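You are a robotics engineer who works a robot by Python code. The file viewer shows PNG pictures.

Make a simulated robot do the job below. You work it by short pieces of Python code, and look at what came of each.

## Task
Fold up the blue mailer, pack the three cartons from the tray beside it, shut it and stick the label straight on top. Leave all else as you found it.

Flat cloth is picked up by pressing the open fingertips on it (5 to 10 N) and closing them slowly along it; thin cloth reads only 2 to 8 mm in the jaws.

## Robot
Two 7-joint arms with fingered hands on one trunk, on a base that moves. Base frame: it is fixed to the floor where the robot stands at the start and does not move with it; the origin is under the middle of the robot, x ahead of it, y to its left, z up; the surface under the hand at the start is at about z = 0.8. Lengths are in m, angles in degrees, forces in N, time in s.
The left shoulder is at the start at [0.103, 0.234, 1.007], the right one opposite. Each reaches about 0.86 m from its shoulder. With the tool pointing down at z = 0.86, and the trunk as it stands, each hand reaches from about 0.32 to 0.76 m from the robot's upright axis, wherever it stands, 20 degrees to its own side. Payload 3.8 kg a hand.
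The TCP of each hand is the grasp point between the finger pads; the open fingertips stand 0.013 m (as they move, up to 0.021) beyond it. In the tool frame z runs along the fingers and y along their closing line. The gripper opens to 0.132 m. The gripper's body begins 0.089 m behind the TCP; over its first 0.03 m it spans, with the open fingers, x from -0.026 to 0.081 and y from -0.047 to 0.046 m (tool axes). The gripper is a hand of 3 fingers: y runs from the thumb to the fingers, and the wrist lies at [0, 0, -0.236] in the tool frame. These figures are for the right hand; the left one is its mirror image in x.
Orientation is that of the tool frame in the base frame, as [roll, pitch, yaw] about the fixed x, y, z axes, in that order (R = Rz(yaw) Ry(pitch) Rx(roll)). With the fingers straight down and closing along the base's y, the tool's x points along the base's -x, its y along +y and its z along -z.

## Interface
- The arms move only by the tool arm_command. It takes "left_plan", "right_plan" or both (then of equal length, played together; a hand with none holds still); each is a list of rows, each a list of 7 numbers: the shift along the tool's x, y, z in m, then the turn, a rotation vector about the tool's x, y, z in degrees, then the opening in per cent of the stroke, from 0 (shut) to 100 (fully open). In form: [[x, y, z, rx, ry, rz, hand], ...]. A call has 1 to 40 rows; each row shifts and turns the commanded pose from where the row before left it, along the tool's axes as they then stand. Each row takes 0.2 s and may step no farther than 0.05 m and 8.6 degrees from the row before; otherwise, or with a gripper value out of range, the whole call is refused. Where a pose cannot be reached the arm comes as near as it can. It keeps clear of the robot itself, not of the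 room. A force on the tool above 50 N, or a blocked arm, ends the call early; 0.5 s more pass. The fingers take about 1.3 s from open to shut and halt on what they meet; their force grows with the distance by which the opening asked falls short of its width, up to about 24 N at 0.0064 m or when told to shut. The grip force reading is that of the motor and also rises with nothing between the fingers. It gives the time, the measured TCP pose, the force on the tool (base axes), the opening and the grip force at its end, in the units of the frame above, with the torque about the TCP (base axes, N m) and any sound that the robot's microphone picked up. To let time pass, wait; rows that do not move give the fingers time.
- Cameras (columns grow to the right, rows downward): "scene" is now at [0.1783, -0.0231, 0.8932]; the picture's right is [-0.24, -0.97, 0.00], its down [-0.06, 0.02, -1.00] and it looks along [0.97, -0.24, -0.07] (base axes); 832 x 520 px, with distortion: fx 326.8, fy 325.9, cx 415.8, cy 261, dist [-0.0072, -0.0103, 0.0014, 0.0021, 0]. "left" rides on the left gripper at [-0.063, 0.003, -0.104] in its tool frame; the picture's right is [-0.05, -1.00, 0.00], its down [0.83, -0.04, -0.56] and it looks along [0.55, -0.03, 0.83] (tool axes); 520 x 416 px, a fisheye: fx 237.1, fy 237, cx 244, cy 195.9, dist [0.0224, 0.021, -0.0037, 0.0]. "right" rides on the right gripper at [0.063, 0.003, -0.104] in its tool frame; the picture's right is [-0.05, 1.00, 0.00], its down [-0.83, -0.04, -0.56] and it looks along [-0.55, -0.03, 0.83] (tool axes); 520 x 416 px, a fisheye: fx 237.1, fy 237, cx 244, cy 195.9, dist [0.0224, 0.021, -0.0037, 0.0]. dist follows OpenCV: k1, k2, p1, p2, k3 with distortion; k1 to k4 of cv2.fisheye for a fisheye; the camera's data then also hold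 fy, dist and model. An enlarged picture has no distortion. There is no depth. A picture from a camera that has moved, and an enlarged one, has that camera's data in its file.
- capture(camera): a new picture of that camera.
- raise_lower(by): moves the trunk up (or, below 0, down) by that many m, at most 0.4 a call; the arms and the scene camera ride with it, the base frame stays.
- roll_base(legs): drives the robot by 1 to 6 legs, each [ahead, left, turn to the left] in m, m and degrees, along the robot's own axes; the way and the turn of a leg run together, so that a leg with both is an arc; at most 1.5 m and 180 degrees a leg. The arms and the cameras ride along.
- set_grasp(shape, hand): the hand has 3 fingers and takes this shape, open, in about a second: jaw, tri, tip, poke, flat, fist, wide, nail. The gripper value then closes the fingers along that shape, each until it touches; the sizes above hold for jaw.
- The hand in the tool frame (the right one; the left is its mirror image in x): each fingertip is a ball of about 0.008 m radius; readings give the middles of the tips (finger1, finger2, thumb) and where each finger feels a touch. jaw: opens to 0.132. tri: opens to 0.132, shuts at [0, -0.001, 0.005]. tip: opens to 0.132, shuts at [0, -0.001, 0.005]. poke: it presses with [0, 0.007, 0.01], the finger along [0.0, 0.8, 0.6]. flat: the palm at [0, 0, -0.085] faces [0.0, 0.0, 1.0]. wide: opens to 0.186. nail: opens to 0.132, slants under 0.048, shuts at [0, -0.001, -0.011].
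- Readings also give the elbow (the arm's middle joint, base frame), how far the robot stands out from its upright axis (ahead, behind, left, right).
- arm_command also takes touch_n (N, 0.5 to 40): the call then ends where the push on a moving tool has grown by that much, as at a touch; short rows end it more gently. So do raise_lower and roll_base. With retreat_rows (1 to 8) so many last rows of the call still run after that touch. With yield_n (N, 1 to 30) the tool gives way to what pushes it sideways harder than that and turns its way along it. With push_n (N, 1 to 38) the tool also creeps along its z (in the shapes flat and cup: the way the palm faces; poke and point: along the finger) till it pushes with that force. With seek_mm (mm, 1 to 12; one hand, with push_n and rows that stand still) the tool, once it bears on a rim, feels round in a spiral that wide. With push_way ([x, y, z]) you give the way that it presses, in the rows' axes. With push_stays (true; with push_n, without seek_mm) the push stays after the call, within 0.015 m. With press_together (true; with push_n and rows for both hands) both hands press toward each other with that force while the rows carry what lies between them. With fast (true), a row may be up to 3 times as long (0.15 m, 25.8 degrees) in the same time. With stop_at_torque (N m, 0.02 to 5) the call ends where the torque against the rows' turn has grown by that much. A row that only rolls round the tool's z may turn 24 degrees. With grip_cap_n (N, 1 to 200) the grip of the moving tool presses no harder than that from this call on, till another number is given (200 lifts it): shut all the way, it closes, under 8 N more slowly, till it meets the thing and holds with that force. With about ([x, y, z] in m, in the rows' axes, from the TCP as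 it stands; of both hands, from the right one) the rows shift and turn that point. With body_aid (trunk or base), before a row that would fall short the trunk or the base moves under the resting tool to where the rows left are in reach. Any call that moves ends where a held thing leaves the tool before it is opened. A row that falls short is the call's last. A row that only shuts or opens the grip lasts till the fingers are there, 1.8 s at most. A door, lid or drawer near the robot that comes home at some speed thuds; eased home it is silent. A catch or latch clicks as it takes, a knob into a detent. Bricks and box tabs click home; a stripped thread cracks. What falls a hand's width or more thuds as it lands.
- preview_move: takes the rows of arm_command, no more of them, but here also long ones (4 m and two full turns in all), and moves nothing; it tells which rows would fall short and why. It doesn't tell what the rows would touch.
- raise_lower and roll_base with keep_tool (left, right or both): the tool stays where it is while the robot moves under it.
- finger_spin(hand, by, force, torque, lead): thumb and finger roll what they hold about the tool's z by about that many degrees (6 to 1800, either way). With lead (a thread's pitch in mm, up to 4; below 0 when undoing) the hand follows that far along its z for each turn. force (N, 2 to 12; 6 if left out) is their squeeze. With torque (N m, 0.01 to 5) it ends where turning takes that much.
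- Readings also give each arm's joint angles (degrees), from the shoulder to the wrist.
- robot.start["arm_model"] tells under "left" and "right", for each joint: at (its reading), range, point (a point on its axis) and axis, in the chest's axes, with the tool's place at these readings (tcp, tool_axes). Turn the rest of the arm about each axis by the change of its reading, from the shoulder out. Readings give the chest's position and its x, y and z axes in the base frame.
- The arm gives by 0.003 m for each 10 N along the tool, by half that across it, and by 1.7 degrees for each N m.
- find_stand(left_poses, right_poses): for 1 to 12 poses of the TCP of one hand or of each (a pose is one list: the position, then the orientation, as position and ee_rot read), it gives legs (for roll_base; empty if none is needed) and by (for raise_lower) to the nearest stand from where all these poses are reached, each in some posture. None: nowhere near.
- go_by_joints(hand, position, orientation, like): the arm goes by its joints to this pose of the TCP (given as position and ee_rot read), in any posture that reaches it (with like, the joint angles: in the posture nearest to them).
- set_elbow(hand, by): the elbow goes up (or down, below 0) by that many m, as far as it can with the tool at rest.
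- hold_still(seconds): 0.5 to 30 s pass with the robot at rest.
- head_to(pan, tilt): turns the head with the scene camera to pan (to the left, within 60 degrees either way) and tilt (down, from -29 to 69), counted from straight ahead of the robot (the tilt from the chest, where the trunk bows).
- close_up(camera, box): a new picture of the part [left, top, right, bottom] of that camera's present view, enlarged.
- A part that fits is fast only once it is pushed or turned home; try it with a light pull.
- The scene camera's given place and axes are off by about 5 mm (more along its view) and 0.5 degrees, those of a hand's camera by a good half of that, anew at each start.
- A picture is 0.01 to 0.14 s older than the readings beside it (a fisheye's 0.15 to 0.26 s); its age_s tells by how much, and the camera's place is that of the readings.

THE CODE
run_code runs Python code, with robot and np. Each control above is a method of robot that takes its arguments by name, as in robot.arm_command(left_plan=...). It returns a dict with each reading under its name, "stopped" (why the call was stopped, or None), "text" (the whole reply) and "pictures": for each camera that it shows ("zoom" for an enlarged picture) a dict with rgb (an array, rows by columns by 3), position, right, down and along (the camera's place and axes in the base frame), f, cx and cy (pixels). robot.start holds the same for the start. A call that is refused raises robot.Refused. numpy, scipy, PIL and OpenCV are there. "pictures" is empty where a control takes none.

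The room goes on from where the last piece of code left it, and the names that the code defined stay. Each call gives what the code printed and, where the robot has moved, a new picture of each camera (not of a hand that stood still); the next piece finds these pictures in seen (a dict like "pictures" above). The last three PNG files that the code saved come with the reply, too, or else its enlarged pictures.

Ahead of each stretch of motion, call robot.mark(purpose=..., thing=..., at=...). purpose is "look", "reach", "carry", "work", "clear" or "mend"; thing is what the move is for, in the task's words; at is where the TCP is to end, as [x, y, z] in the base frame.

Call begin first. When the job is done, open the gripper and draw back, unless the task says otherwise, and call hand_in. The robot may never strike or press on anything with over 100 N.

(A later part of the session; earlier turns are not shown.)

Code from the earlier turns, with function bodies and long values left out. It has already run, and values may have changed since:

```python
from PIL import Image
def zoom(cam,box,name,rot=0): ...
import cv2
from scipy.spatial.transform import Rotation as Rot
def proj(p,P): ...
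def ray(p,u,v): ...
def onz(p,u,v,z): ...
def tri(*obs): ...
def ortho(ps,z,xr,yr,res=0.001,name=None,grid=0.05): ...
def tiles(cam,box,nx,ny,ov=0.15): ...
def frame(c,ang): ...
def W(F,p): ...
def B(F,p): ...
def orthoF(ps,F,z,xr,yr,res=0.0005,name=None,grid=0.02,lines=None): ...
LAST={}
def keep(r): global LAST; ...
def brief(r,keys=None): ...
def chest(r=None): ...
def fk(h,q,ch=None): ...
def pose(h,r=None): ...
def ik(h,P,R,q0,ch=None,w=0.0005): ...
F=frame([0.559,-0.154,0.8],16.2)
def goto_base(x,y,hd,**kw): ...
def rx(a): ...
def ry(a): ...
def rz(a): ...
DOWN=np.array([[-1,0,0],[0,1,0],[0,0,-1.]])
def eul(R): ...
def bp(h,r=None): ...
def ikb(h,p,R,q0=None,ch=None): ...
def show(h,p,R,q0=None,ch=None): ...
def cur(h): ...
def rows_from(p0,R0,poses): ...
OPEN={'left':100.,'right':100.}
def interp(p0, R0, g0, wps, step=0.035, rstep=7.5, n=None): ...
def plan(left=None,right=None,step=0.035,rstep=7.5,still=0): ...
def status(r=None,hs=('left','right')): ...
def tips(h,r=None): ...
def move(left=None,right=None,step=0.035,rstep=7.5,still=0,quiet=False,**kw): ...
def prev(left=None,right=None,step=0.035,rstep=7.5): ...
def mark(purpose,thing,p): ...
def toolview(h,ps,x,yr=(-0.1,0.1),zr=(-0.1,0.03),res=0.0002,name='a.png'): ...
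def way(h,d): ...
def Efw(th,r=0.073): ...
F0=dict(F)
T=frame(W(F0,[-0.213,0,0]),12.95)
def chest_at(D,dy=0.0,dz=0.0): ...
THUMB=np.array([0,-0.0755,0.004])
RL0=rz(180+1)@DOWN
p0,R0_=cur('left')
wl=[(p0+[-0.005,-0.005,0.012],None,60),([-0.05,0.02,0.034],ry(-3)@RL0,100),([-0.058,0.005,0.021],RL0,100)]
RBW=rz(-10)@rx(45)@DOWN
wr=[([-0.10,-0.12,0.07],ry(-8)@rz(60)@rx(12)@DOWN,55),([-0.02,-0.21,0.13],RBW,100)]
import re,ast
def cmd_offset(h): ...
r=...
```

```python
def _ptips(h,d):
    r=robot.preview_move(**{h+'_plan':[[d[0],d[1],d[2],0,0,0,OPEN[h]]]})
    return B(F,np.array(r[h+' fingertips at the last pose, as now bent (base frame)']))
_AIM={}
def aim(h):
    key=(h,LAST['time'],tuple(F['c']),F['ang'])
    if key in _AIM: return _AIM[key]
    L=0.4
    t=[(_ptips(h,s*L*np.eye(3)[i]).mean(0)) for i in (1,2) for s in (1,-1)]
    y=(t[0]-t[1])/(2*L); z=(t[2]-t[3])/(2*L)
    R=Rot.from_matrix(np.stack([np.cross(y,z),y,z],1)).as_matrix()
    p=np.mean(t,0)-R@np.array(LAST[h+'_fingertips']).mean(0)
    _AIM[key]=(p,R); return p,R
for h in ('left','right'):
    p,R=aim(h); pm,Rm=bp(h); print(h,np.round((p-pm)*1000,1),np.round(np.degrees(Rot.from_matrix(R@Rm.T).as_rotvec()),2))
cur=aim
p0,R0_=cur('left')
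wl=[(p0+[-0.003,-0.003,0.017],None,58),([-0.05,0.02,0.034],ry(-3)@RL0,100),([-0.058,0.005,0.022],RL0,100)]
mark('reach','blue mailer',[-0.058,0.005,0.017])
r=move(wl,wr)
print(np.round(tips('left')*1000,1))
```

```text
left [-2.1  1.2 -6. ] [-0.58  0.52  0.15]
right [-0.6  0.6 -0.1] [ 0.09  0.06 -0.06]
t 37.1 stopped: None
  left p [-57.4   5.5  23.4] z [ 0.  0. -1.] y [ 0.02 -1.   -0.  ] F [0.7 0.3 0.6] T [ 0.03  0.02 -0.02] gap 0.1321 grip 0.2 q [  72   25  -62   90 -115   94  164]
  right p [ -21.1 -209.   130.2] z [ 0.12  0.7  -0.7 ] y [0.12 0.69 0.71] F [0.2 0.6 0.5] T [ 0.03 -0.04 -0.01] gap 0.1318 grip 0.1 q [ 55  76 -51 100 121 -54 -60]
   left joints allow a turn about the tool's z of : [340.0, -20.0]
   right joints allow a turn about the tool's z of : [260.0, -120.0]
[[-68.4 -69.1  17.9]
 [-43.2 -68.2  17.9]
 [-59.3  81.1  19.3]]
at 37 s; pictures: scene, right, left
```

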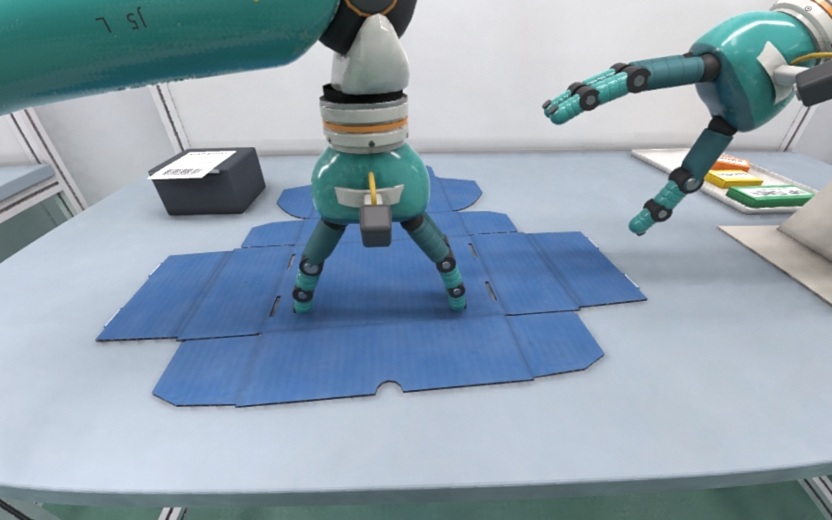

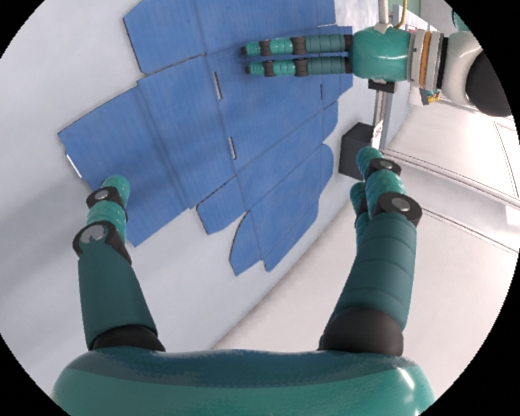

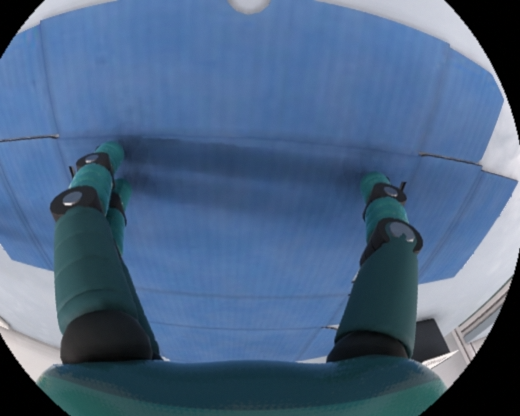

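```python
p0,R0_=cur('left')
prev(left=[(p0+[-0.07,0,-0.004],rz(-1.1)@R0_,None)],step=0.012)
mark('carry','blue mailer',p0+[-0.07,0,-0.005])
r=move(left=[(p0+[0,0,-0.004],None,None)],still=3,push_n=8)
p0,R0_=cur('left')
r=move(left=[(p0+[-0.07,0,0],rz(-1.1)@R0_,None)],step=0.01,push_n=8)
sc=robot.capture(camera='scene')['pictures']['scene']
orthoF([sc],F,0.003,(-0.25,0.16),(-0.30,0.30),0.0006,'s.png')
```

```text
6 rows; every row is in reach
left fingertips at the last pose, as now bent (base frame): [[0.444, -0.26, 0.813], [0.467, -0.253, 0.813], [0.414, -0.113, 0.814]]
t 38.2 stopped: None
  left p [-58.    3.9  14.2] z [ 0.01 -0.   -1.  ] y [ 0.02 -1.    0.  ] F [-1.2  0.   8.8] T [-0.12  0.    0.  ] gap 0.1318 grip 0.1 q [  72   25  -63   89 -115   93  164]
   left_mean force : [-1.01, 0.84, 5.94]
   left_touch : [[-0.0118, 0.074, 0.0103], [0.011, 0.0743, 0.0102], [0.0003, -0.0758, 0.0107]]
   right_mean force : [0.14, 0.09, -0.07]
   left joints allow a turn about the tool's z of : [340.0, -30.0]
t 40.1 stopped: None
  left p [-125.5    3.9   13.4] z [ 0. -0. -1.] y [ 0.01 -1.    0.  ] F [ 2.8 -0.9 10.1] T [-0.04 -0.01  0.06] gap 0.131 grip 0.1 q [  67   26  -63  104 -118   98  174]
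   left_touch : [[-0.0117, 0.0741, 0.0114], [0.0118, 0.0742, 0.0113], [-0.0008, -0.075, 0.0114]]
   left joints allow a turn about the tool's z of : [350.0, -10.0]
at 40 s; pictures: scene, left, s.png
```

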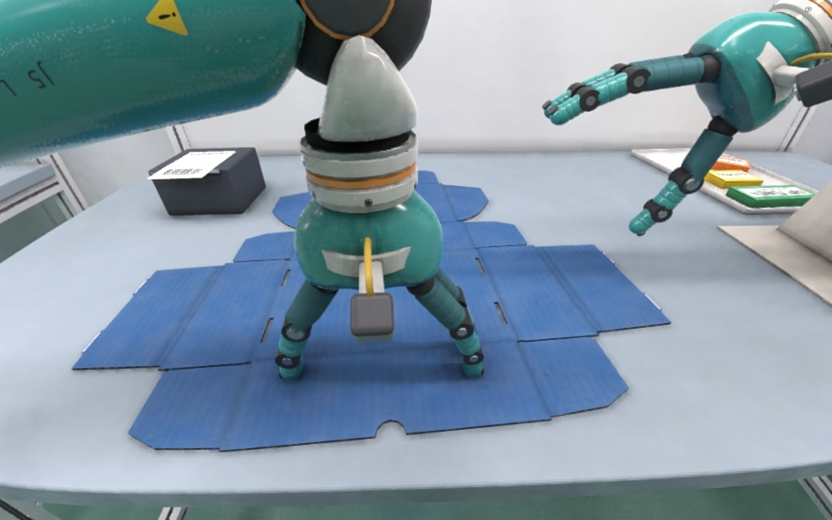

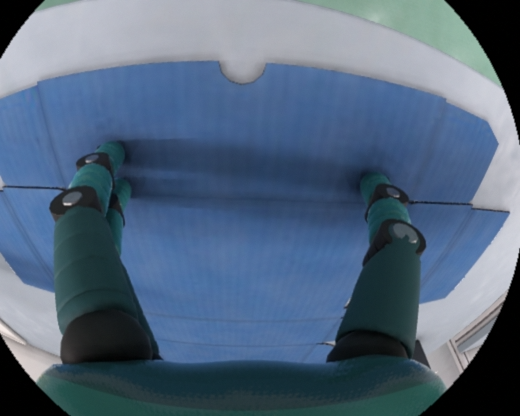

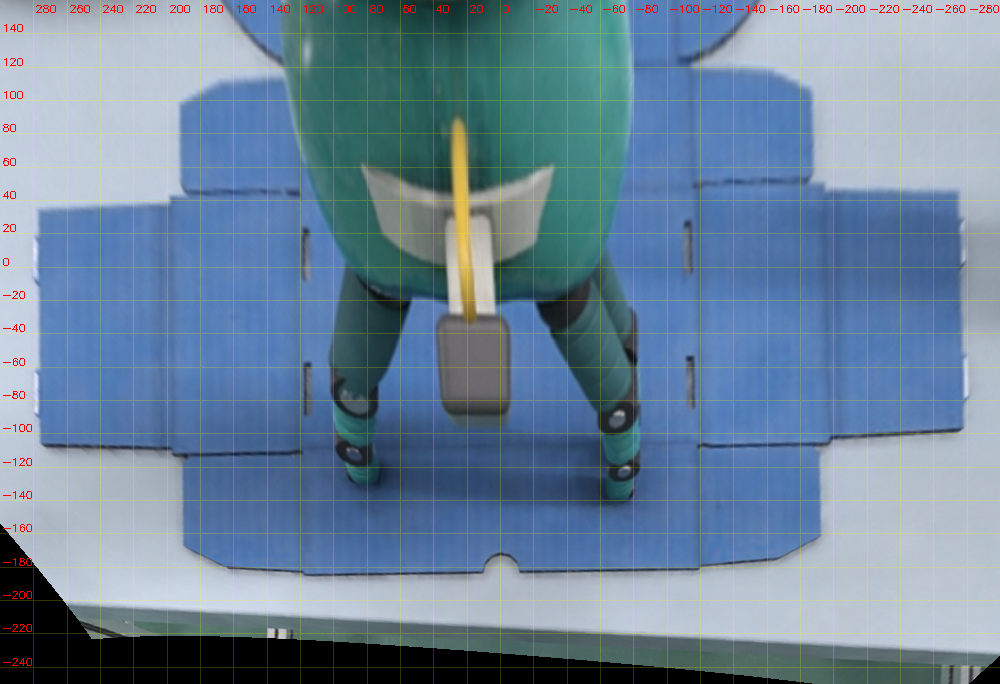

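```python
M_=np.diag([1,-1,1.]); Mx_=np.diag([-1,1,1.])
def mir(R): return M_@R@Mx_
F=frame(W(F0,[-0.0325,0.0,0]),16.7)
RT=rx(8)@DOWN
def at_thumb(tip,R): return np.array(tip,float)-R@THUMB
pr=at_thumb([0.088,-0.235,0.012],RT); pl=M_@pr; RTl=mir(RT)
p0,R0_=cur('left')
wl=[(p0+[0.01,0.005,0.025],None,100),(pl+[0,0,0.018],RTl,100),(pl,RTl,100)]
wr=[(pr+[0,0,0.03],RT,100),(pr,RT,100)]
prev(wl,wr)
mark('mend','blue mailer',pl)
r=move(wl,wr)
print(np.round(tips('left')*1000,1),np.round(tips('right')*1000,1))
```

```text
9 rows; every row is in reach
left fingertips at the last pose, as now bent (base frame): [[0.576, -0.058, 0.832], [0.599, -0.051, 0.832], [0.545, 0.087, 0.812]]
right fingertips at the last pose, as now bent (base frame): [[0.626, -0.225, 0.832], [0.649, -0.218, 0.832], [0.68, -0.363, 0.812]]
t 42.6 stopped: None
  left p [ 87.8 159.7  26.3] z [-0.01 -0.14 -0.99] y [-0.   -0.99  0.14] F [ 0.2  0.6 -0.6] T [0.02 0.05 0.01] gap 0.1309 grip 0.0 q [  67   40  -50   74 -108   87  131]
  right p [  88.  -160.3   25.4] z [-0.    0.14 -0.99] y [0.   0.99 0.14] F [0.8 0.5 1. ] T [ 0.01 -0.    0.  ] gap 0.1318 grip 0.1 q [ 80  46 -74  73  89 -73 -48]
   left joints allow a turn about the tool's z of : [300.0, -40.0]
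   right joints allow a turn about the tool's z of : [220.0, -120.0]
[[ 75.6  84.3  31.2]
 [ 99.4  84.5  30.2]
 [ 87.8 233.1  11.5]] [[  76.1  -85.9   31.6]
 [ 100.2  -87.4   31.3]
 [  87.9 -233.5   10.8]]
at 43 s; pictures: scene, right, left
```

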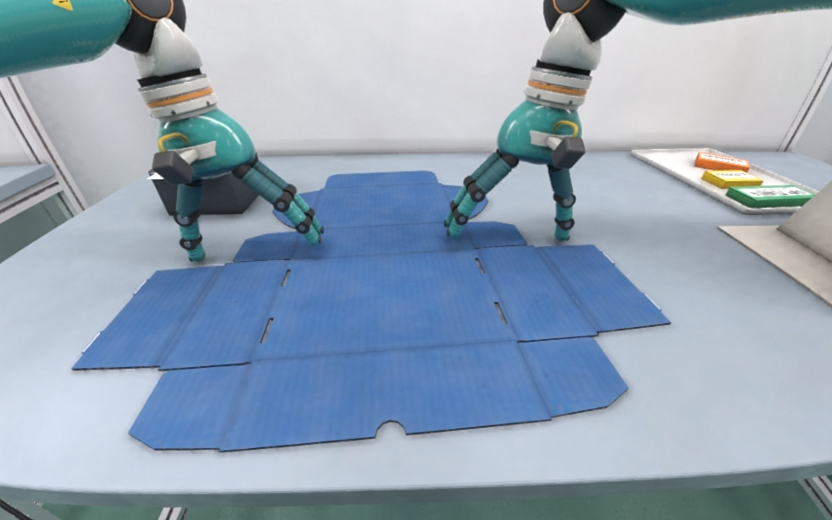

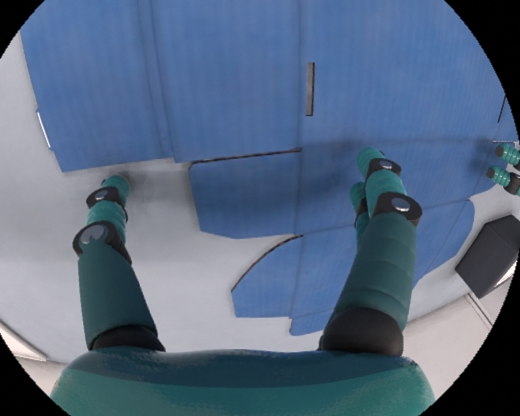

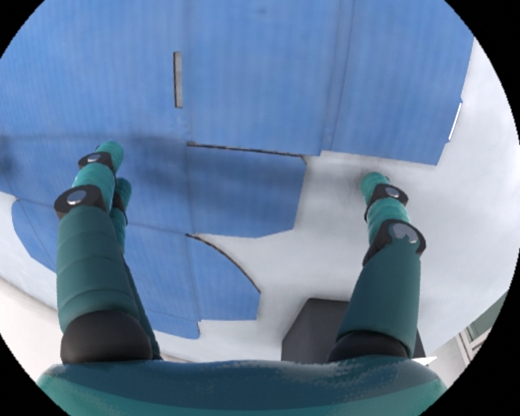

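```python
pl,Rl=cur('left'); pr,Rr=cur('right')
mark('carry','blue mailer',pl+[-0.05,0,-0.004])
r=move([(pl+[-0.002,0,-0.0044],None,None)],[(pr+[-0.002,0,-0.0038],None,None)],step=0.003,still=2)
print(np.round(tips('left')[2]*1000,1),np.round(tips('right')[2]*1000,1))
pl,Rl=cur('left'); pr,Rr=cur('right')
r=move([(pl+[-0.045,0,0],None,None)],[(pr+[-0.049,0,0],None,None)],step=0.009)
print(np.round(tips('left')[2]*1000,1),np.round(tips('right')[2]*1000,1))
sc=robot.capture(camera='scene')['pictures']['scene']
orthoF([sc],F,0.003,(-0.25,0.16),(-0.30,0.30),0.0006,'s.png')
```

```text
t 43.5 stopped: None
  left p [ 86.  159.8  22.2] z [-0.01 -0.14 -0.99] y [-0.   -0.99  0.14] F [-0.7 -0.2  0.6] T [ 0.09 -0.05  0.01] gap 0.1311 grip 0.1 q [  67   40  -50   74 -108   87  131]
  right p [  86.4 -161.4   23.2] z [-0.    0.14 -0.99] y [0.   0.99 0.14] F [-0.2  0.8  1.9] T [-0.04  0.    0.03] gap 0.1318 grip 0.2 q [ 79  46 -74  74  89 -73 -47]
   left_mean force : [0.28, 0.3, 0.79]
   left_touch : [None, None, [-0.0005, -0.076, 0.0125]]
   right_mean force : [-0.01, 0.75, 0.86]
   right_touch : [None, None, [-0.0002, -0.0762, 0.0128]]
   left joints allow a turn about the tool's z of : [300.0, -40.0]
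   right joints allow a turn about the tool's z of : [220.0, -120.0]
[ 86.  233.3   7.5] [  86.3 -234.7    8.7]
t 45.1 stopped: None
  left p [ 41.1 160.5  21.3] z [-0.   -0.13 -0.99] y [-0.   -0.99  0.13] F [0.3 0.7 1.4] T [ 0.08 -0.   -0.09] gap 0.132 grip 0.1 q [  62   45  -50   88 -109   88  138]
  right p [  36.4 -160.2   22.1] z [ 0.    0.14 -0.99] y [0.   0.99 0.14] F [-0.1 -0.3  0.8] T [-0.09  0.03  0.04] gap 0.1309 grip 0.0 q [ 78  52 -75  89  86 -71 -38]
   left_touch : [None, None, [-0.0004, -0.0761, 0.013]]
   right_touch : [None, None, [0.0022, -0.0766, 0.011]]
   left joints allow a turn about the tool's z of : [310.0, -50.0]
   right joints allow a turn about the tool's z of : [210.0, -130.0]
[ 41.3 234.1   7.2] [  36.5 -233.5    7.9]
at 45 s; pictures: scene, right, left, s.png
```

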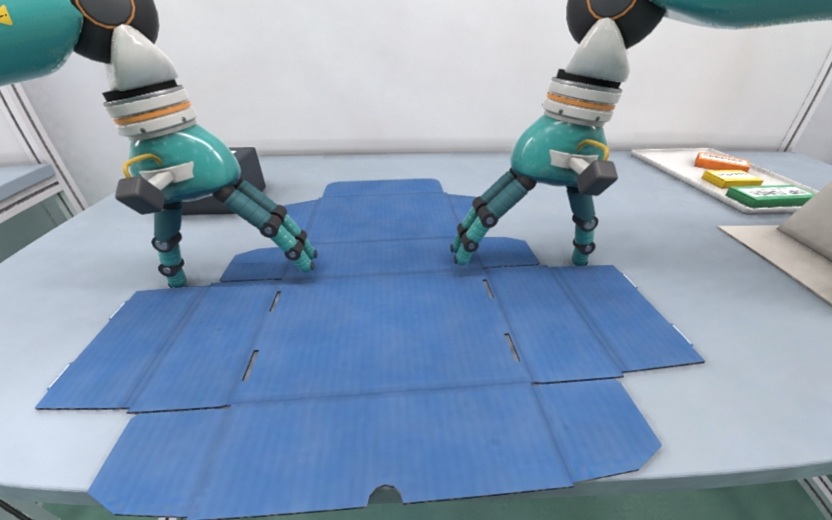

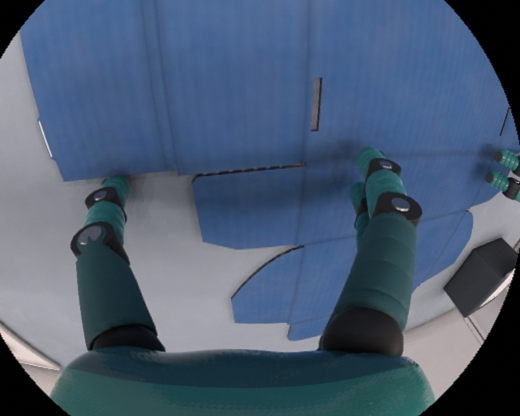

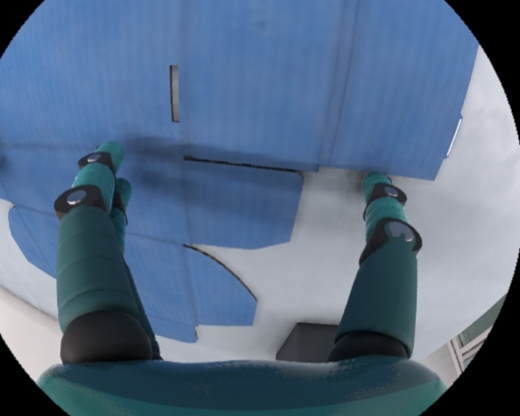

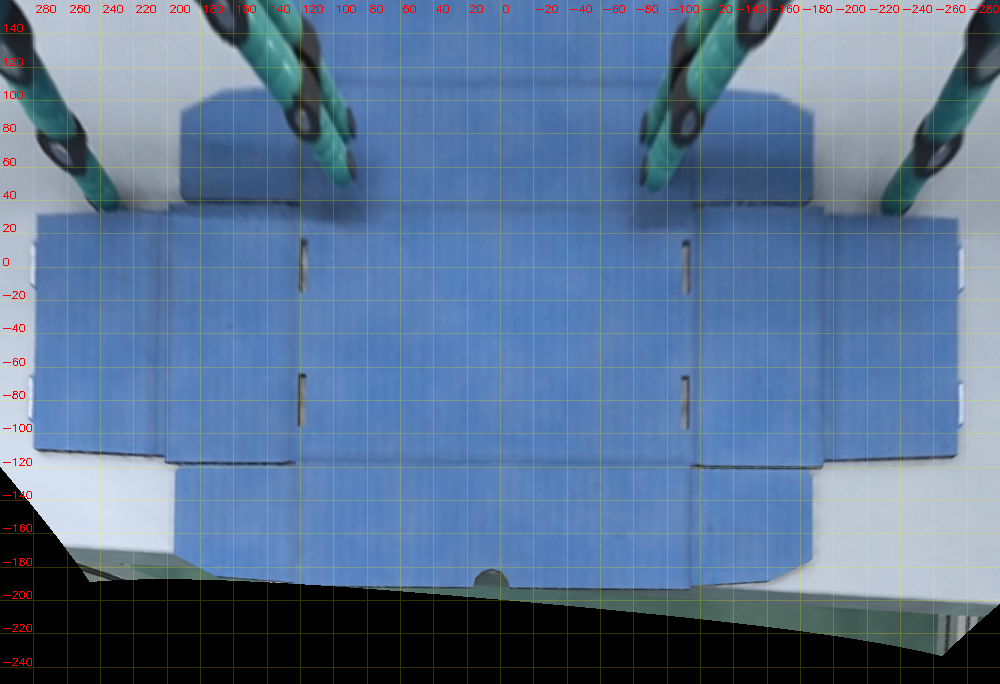

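```python
cen=W(F,[-0.040,0.002,0]); bx,by,bh=LAST['robot x, y, heading']
rel=rz(-bh)@(cen-np.array([bx,by,0.8])); print('box in robot axes',rel)
tgt=W(T,[0.028,B(T,cen)[1],0]); st=tgt-rz(13.0)@rel
mark('carry','blue mailer',B(F,tgt)+[0.08,0.16,0.02])
r=goto_base(st[0],st[1],13.0)
print(r['robot x, y, heading'],st)
F=frame(tgt,12.95)
status()
print(np.round(tips('left')[2]*1000,1),np.round(tips('right')[2]*1000,1))
sc=robot.capture(camera='scene')['pictures']['scene']
orthoF([sc],F,0.003,(-0.17,0.40),(-0.30,0.30),0.0006,'s.png')
```

```text
box in robot axes [0.4268498  0.00787958 0.        ]
[-0.0302, -0.2962, 13.2] [-0.03454605 -0.30148008  0.8       ]
t 48.7 stopped: None
  left p [ 79.6 158.5  22.1] z [-0.   -0.14 -0.99] y [ 0.01 -0.99  0.14] F [1.1 0.  1. ] T [0.04 0.01 0.  ] gap 0.1311 grip 0.0 q [  62   45  -50   88 -108   88  138]
  right p [  77.4 -161.5   22.3] z [-0.    0.14 -0.99] y [-0.01  0.99  0.14] F [0.2 0.4 1.8] T [-0.11 -0.02 -0.01] gap 0.1319 grip 0.1 q [ 78  52 -75  89  86 -71 -38]
   left_touch : [None, None, [-0.0001, -0.0756, 0.0129]]
   right_touch : [None, None, [-0.0002, -0.0753, 0.0118]]
[ 79.  231.9   7.5] [  77.9 -235.5    6.8]
at 49 s; pictures: scene, right, left, s.png
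```

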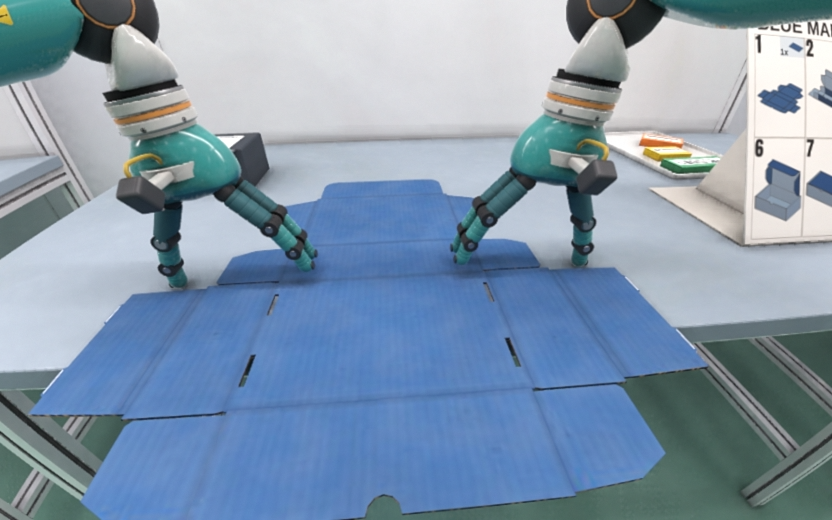

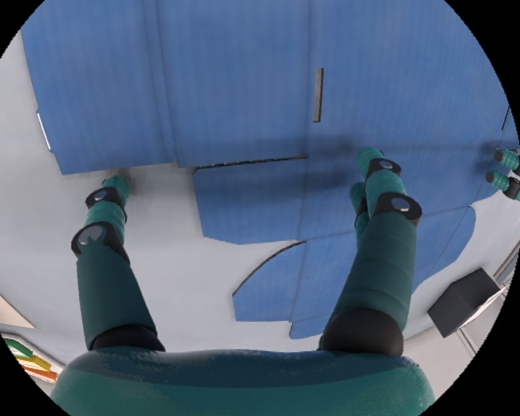

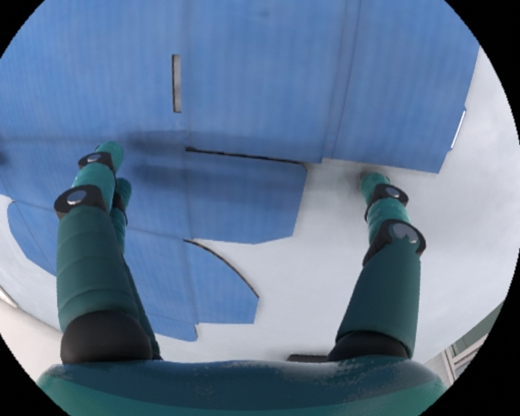

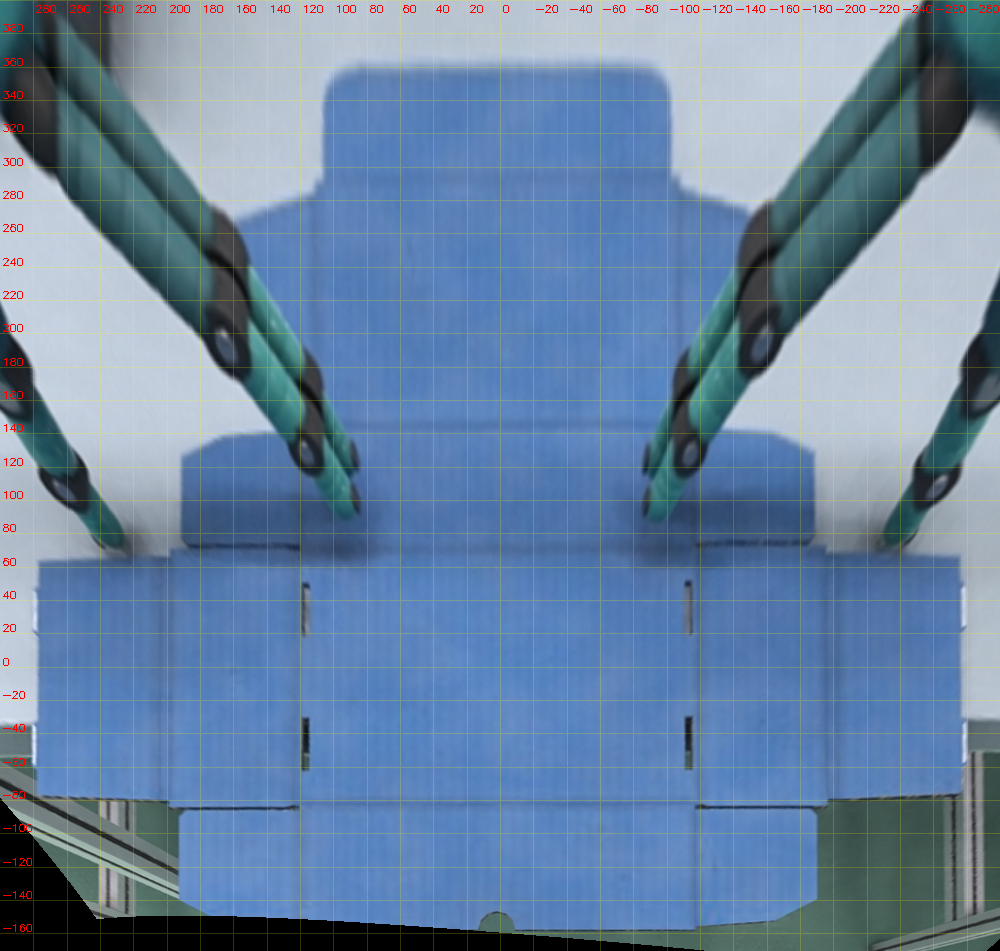

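```python
F=frame(W(F,[-0.0045,0,0]),12.95)
FT53=np.array([[-0.0117,0.0436,0.0049],[0.0127,0.0431,0.0046],[-0.0004,-0.0437,0.004]])
def level(R,ft=FT53):
    t=ft@R.T; i=int(np.argmin(t[:2,2])); d=t[2]-t[i]; dh=np.array([d[0],d[1],0]); ax=np.cross(dh,[0,0,1.]); ax/=np.linalg.norm(ax)
    return Rot.from_rotvec(-ax*np.arctan2(d[2],np.linalg.norm(dh))).as_matrix()@R
RH_L=level(ry(-15)@rz(180-14)@DOWN); print(np.round(FT53@RH_L.T*1000,1))
pl,Rl=cur('left'); pr,Rr=cur('right')
pS=np.array([-0.060,0.105,0.015])-RH_L@FT53[2]+[0,0,0.006]
RB=rz(-5)@rx(72)@DOWN
wl=[(pl+[0,0,0.02],None,95),(pS+[0.01,0.005,0.02],RH_L,53),(pS,RH_L,53)]
wr=[(at_thumb([0.10,-0.24,0.03],rx(20)@DOWN),rx(20)@DOWN,100),(at_thumb([0.165,-0.225,0.028],RB),RB,100)]
prev(wl,wr)
print(pS)
```

```text
[[-20.2 -40.3  -5.8]
 [  3.  -45.1   0.3]
 [ 10.7  42.2  -5.8]]
9 rows; every row is in reach
left fingertips at the last pose, as now bent (base frame): [[0.281, -0.229, 0.821], [0.304, -0.228, 0.827], [0.294, -0.079, 0.82]]
right fingertips at the last pose, as now bent (base frame): [[0.568, -0.336, 0.97], [0.592, -0.333, 0.97], [0.586, -0.38, 0.828]]
[-0.07074378  0.06284338  0.02676547]
at 49 s; pictures: scene
```

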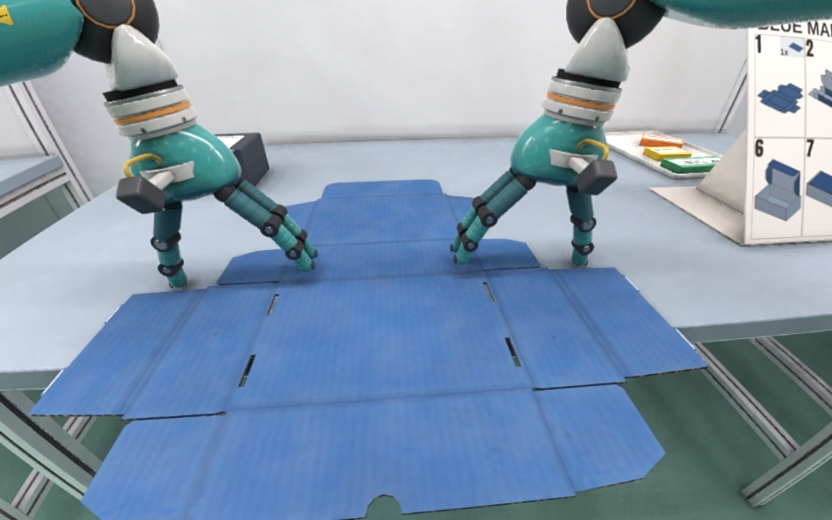

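```python
mark('reach','back wall of the blue mailer',wr[-1][0])
r=move(wl,wr)
print(np.round(tips('left')*1000,1),np.round(tips('right')*1000,1))
pl,Rl=cur('left')
mark('work','blue mailer',pl+[0,0,-0.017])
r=move(left=[(pl+[0,0,-0.008],None,None),(pl+[0.0,0,-0.017],None,None)],step=0.003,still=3)
print(np.round(tips('left')*1000,1))
seen_r=robot.capture(camera='right')['pictures']['right']
Image.fromarray(seen_r['rgb']).save('a.png')
```

```text
t 51.2 stopped: None
  left p [-72.1  62.4  25.6] z [ 0.22 -0.1  -0.97] y [-0.23 -0.97  0.04] F [-0.2  0.4  0.4] T [-0.01 -0.03 -0.03] gap 0.0613 grip 0.0 q [  57   40  -61  128 -132   96  165]
  right p [ 168.2 -206.5  100.2] z [ 0.08  0.95 -0.31] y [0.02 0.3  0.95] F [ 0.4 -0.3  0.5] T [-0.02  0.01 -0.03] gap 0.1312 grip 0.0 q [ 60  45 -40  41 138 -81 -99]
   left joints allow a turn about the tool's z of : [360.0, -30.0]
   right joints allow a turn about the tool's z of : [280.0, -70.0]
[[-91.6  27.4  19. ]
 [-69.1  22.6  25.9]
 [-62.4 101.   20.7]] [[ 158.3 -178.5  169.6]
 [ 182.3 -181.   168.4]
 [ 166.4 -225.4   27.3]]
t 53.2 stopped: None
  left p [-71.8  63.1  11.3] z [ 0.22 -0.09 -0.97] y [-0.23 -0.97  0.04] F [-0.3 -1.   2.6] T [ 0.14 -0.05 -0.01] gap 0.0699 grip 0.0 q [  56   40  -62  126 -134   94  164]
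   left_mean force : [0.3, -0.42, 2.82]
   left_touch : [None, None, [0.0035, -0.0496, 0.0144]]
   right_mean force : [-0.35, -0.08, 0.47]
   left joints allow a turn about the tool's z of : [360.0, -40.0]
[[-92.1  23.1   5.2]
 [-69.   19.6  11.1]
 [-61.3 106.    5.8]]
at 53 s; pictures: scene, right, left, a.png
```

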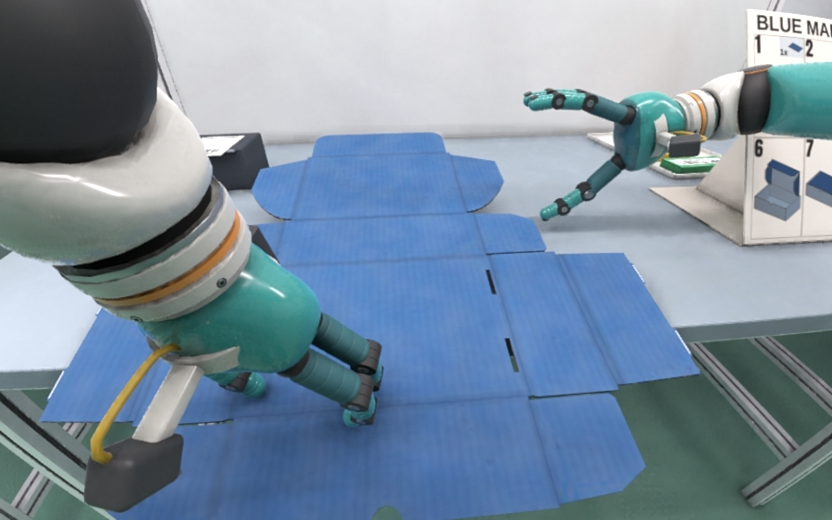

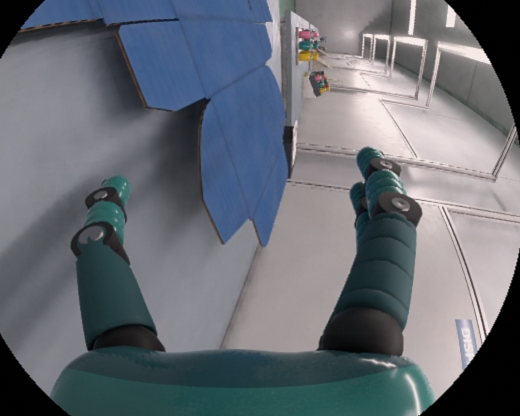

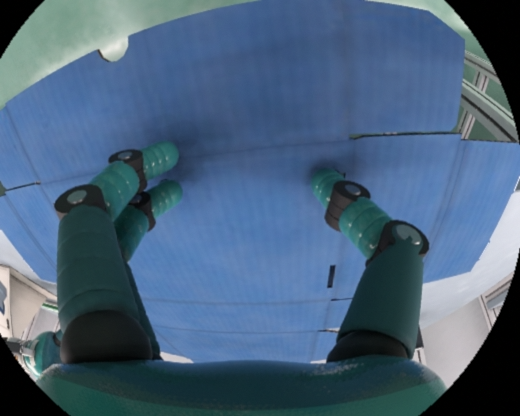

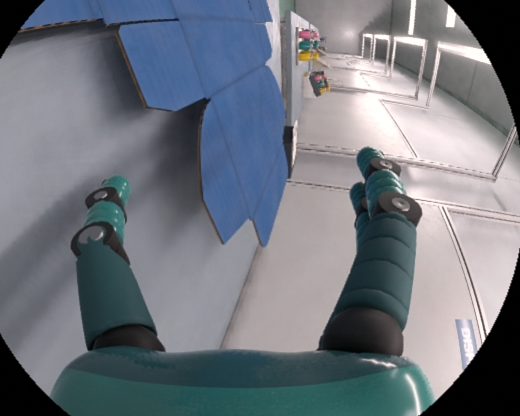

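```python
def H(R=np.eye(3),t=(0,0,0)):
    M=np.eye(4); M[:3,:3]=R; M[:3,3]=t; return M
def hinge(pt,axis,ang):
    R=Rot.from_rotvec(np.array(axis,float)*np.radians(ang)).as_matrix(); pt=np.array(pt,float)
    return H(R,pt-R@pt)
HZ=0.0015
def model(a):
    g=lambda k:a.get(k,0.)
    P={}
    T0=H(rz(g('yaw')),[g('x'),g('y'),g('z')])@hinge([a.get('ex',-0.026),0,0],[0,-1,0],g('tip'))
    def add(n,T,poly):
        q=np.array([[x,y,0.003,1] for x,y in poly]); P[n]=(q@T.T)[:,:3]; P['T'+n]=T
    add('floor',T0,[(-.076,-.1205),(.076,-.1205),(.076,.1205),(-.076,.1205)])
    Tf=T0@hinge([-.076,0,HZ],[0,1,0],g('front')); add('front',Tf,[(-.076,-.118),(-.150,-.118),(-.150,-.011),(-.139,0),(-.150,.011),(-.150,.118),(-.076,.118)])
    Tb=T0@hinge([.076,0,HZ],[0,-1,0],g('back')); add('back',Tb,[(.076,-.118),(.151,-.118),(.151,.118),(.076,.118)])
    Tl=Tb@hinge([.151,0,HZ],[0,-1,0],g('lid')); add('lid',Tl,[(.151,-.109),(.298,-.109),(.298,.109),(.151,.109)])
    Tt=Tl@hinge([.298,0,HZ],[0,-1,0],g('tuck')); add('tuck',Tt,[(.298,-.104),(.343,-.104),(.358,-.098),(.365,-.082),(.365,.082),(.358,.098),(.343,.104),(.298,.104)])
    for s,n in ((1,'L'),(-1,'R')):
        ax=[s,0,0]
        add('earF'+n,Tf@hinge([0,s*.118,HZ],ax,g('earF'+n)),[(-.079,s*.118),(-.079,s*.185),(-.083,s*.189),(-.132,s*.189),(-.145,s*.164),(-.148,s*.118)])
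        add('earB'+n,Tb@hinge([0,s*.118,HZ],ax,g('earB'+n)),[(.079,s*.118),(.079,s*.185),(.083,s*.189),(.133,s*.189),(.146,s*.164),(.149,s*.118)])
        add('flap'+n,Tl@hinge([0,s*.109,HZ],ax,g('flap'+n)),[(.153,s*.109),(.157,s*.125),(.168,s*.141),(.188,s*.158),(.216,s*.174),(.269,s*.174),(.291,s*.109)])
        Ts=T0@hinge([0,s*.1205,HZ],ax,g('side'+n)); add('side'+n,Ts,[(-.078,s*.1205),(-.078,s*.196),(.078,s*.196),(.078,s*.1205)])
        Tp=Ts@hinge([0,s*.196,HZ],ax,a.get('strip'+n,g('inner'+n)/2)); add('strip'+n,Tp,[(-.073,s*.196),(-.073,s*.203),(.073,s*.203),(.073,s*.196)])
        Ti=Tp@hinge([0,s*.203,HZ],ax,g('inner'+n)-a.get('strip'+n,g('inner'+n)/2))
        add('inner'+n,Ti,[(-.073,s*.203),(-.070,s*.276),(-.055,s*.276),(-.053,s*.279),(-.027,s*.279),(-.025,s*.276),(.025,s*.276),(.027,s*.279),(.053,s*.279),(.055,s*.276),(.070,s*.276),(.073,s*.203)])
    return P
def overlay(p,a,name=None,scale=1.5,only=None,crop=None):
    im=cv2.resize(p['rgb'],None,fx=scale,fy=scale,interpolation=cv2.INTER_CUBIC)
    for n,poly in model(a).items():
        if n[0]=='T' or (only and n not in only): continue
        q=np.vstack([np.linspace(poly[i],poly[(i+1)%len(poly)],8) for i in range(len(poly))])
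        uv=proj(p,W(F,q))
        if (np.abs(uv)>5000).any(): uv=uv[(np.abs(uv)<5000).all(1)]
        if len(uv)>1: cv2.polylines(im,[np.round(((uv+0.5)*scale-0.5)*8).astype(np.int32)],False,(255,255,0),1,cv2.LINE_AA,3)
    if crop: im=im[int(crop[1]*scale):int(crop[3]*scale),int(crop[0]*scale):int(crop[2]*scale)]
    if name: Image.fromarray(im).save(name)
    return im
def cap(c): return robot.capture(camera=c)['pictures'][c]
sc=cap('scene'); rc=cap('right')
X,e=tri((sc,466,212),(rc,208,99)); print('notch tip',np.round(B(F,X)*1000,1),e)
X,e=tri((sc,503,176),(rc,222,244)); print('flap corner?',np.round(B(F,X)*1000,1),e)
A=dict(tip=13.,back=-1.5,lid=-1)
overlay(sc,A,'a.png'); overlay(rc,A,'b.png',2)
```

```text
notch tip [ 150.2 -109.    40.6] [0.0021814623544449655, 0.0021814623544452673]
flap corner? [ 246.9 -183.6   60.5] [0.008370475111384747, 0.008370475111384444]
at 53 s; pictures: a.png, b.png
```

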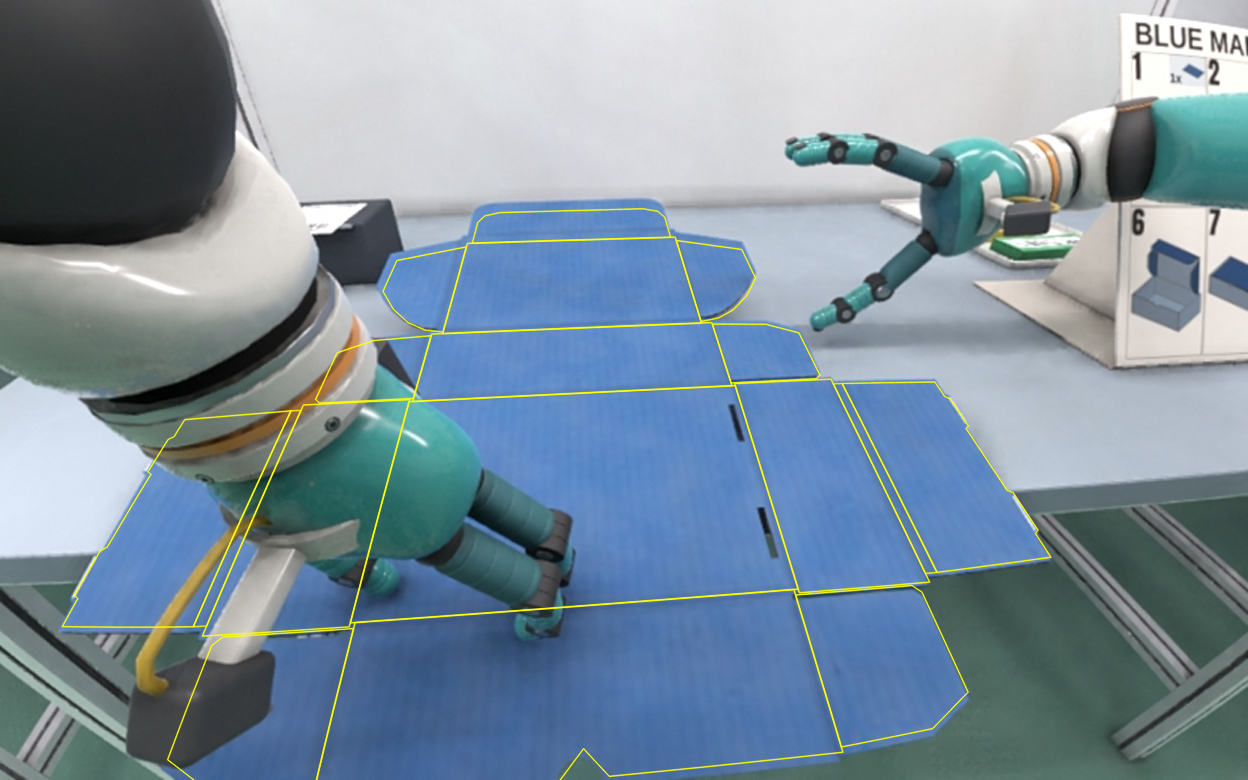

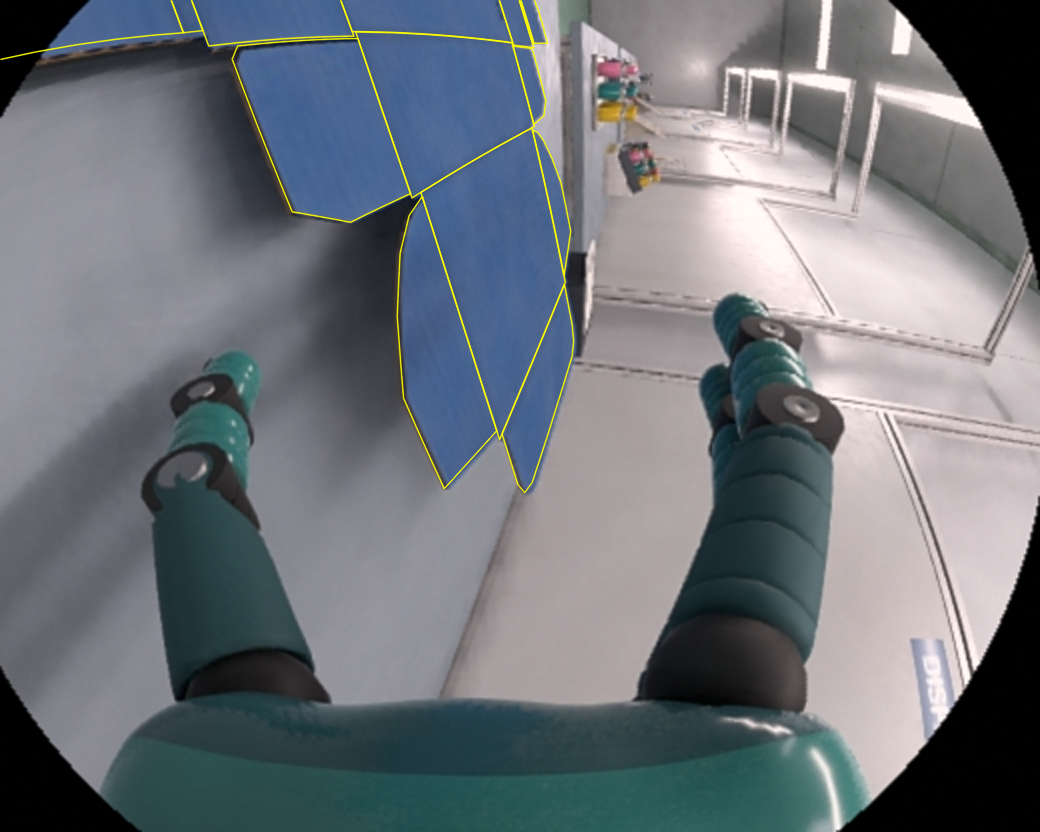

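```python
FT100=np.array([[-0.0114,0.0739,0.0045],[0.0122,0.0743,0.0046],[0.0003,-0.0759,0.0042]])
RB=rz(0)@rx(86)@DOWN
wr=[(at_thumb([0.160,-0.19,0.016],RB),RB,100),(at_thumb([0.158,-0.097,0.015],RB),RB,100)]
prev(right=wr,step=0.025)
RH_L=level(ry(-22)@rz(180-12)@DOWN,FT100); print(np.round(FT100@RH_L.T*1000,1))
pl,Rl=cur('left')
wl=[(pl+[0,0,0.012],None,55),(pl+[0.01,-0.005,0.03],None,70),([0.018,0.012,0.036],RH_L,100)]
prev(left=wl,step=0.025)
```

```text
6 rows; right hand would fall short: row 2 (row 2: the arm is stretched; short by 0.006 m and 5.0 degrees; another posture of the arm reaches the last pose; with body_aid the robot looks for a place from which the rows are in reach)
right fingertips at the last pose, as now bent (base frame): [[0.536, -0.25, 0.964], [0.56, -0.244, 0.964], [0.551, -0.258, 0.815]]
[[-23.2 -71.   -6.1]
 [ -1.6 -75.4   2.3]
 [ 16.4  74.   -6.1]]
6 rows; every row is in reach
left fingertips at the last pose, as now bent (base frame): [[0.382, -0.226, 0.829], [0.404, -0.224, 0.837], [0.39, -0.139, 0.831]]
at 53 s; pictures: scene
```

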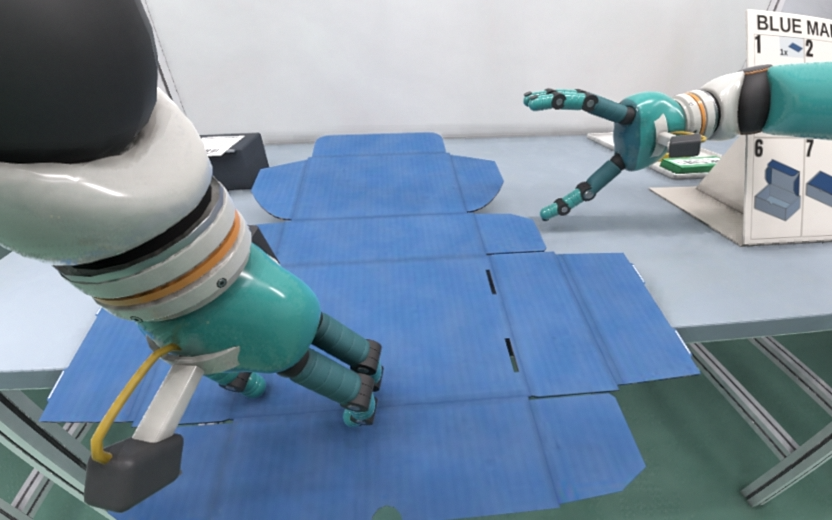

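```python
Ra=rz(-8)@rx(77)@DOWN; RB=rz(-6)@rx(85)@DOWN
wr=[(at_thumb([0.162,-0.175,0.017],Ra),Ra,100),(at_thumb([0.158,-0.097,0.015],RB),RB,100)]
prev(right=wr,step=0.025)
def back_pose(th,r=0.086,off=0.010):
    a=np.radians(th); tip=np.array([0.076+r*np.cos(a)+off*np.sin(a),-0.097,0.0015+r*np.sin(a)-off*np.cos(a)])
    k=np.clip((th-16)/100,0,1.1)
    R=ry(-55*k)@rz(-6+14*k)@rx(85)@DOWN
    return at_thumb(tip,R),R,100
arc=[back_pose(t) for t in range(26,117,10)]
prev(right=wr+arc,step=0.025)
```

```text
5 rows; every row is in reach
right fingertips at the last pose, as now bent (base frame): [[0.537, -0.246, 0.964], [0.561, -0.243, 0.964], [0.551, -0.258, 0.815]]
15 rows; every row is in reach
right fingertips at the last pose, as now bent (base frame): [[0.313, -0.3, 0.957], [0.326, -0.294, 0.977], [0.442, -0.283, 0.883]]
at 53 s; pictures: scene
```

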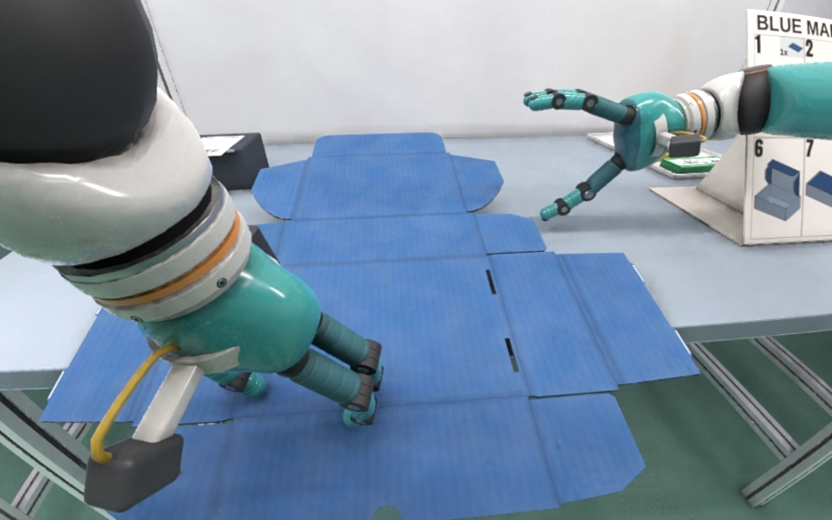

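```python
mark('reach','back wall of the blue mailer',wr[-1][0])
r=move(right=wr,step=0.022)
print(np.round(tips('right')[2]*1000,1))
mark('reach','blue mailer',[0.018,0.012,0.02])
r=move(left=wl,step=0.025,still=2)
status()
print(np.round(tips('left')*1000,1))
```

```text
t 55.1 stopped: None
  right p [157.8 -96.4  90. ] z [ 0.11  0.99 -0.09] y [0.01 0.09 1.  ] F [ 0.5 -0.1 -0.4] T [-0.01 -0.03 -0.01] gap 0.1312 grip 0.1 q [  53   34  -34   48  140  -71 -101]
   left_touch : [None, None, [-0.003, -0.0505, 0.013]]
   right joints allow a turn about the tool's z of : [280.0, -70.0]
[157.1 -98.7  14.7]
t 57.0 stopped: None
  left p [17.  11.5 37.5] z [ 0.35 -0.09 -0.93] y [-0.19 -0.98  0.03] F [-0.1  0.   0. ] T [-0.03  0.03  0.  ] gap 0.1319 grip 0.1 q [  64   31  -61  111 -137   92  162]
   left_mean force : [0.16, -0.24, 0.03]
   right_mean force : [-0.03, -0.18, -0.61]
   right_touch : [None, None, [-0.0028, -0.0545, -0.0296]]
   left joints allow a turn about the tool's z of : [360.0, -40.0]
t 57.0 stopped: None
  left p [17.  11.5 37.5] z [ 0.35 -0.09 -0.93] y [-0.19 -0.98  0.03] F [-0.1  0.   0. ] T [-0.03  0.03  0.  ] gap 0.1319 grip 0.1 q [  64   31  -61  111 -137   92  162]
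  right p [157.9 -96.3  89.9] z [ 0.11  0.99 -0.09] y [0.01 0.08 1.  ] F [-0.5  0.7  0.1] T [-0.01  0.02  0.02] gap 0.132 grip 0.0 q [  53   34  -34   49  140  -71 -101]
   left_mean force : [0.16, -0.24, 0.03]
   right_mean force : [-0.03, -0.18, -0.61]
   right_touch : [None, None, [-0.0028, -0.0545, -0.0296]]
   left joints allow a turn about the tool's z of : [360.0, -40.0]
[[ -7.  -60.3  31.2]
 [ 16.  -63.   39.3]
 [ 33.3  84.4  30.5]]
at 57 s; pictures: scene, right, left
```

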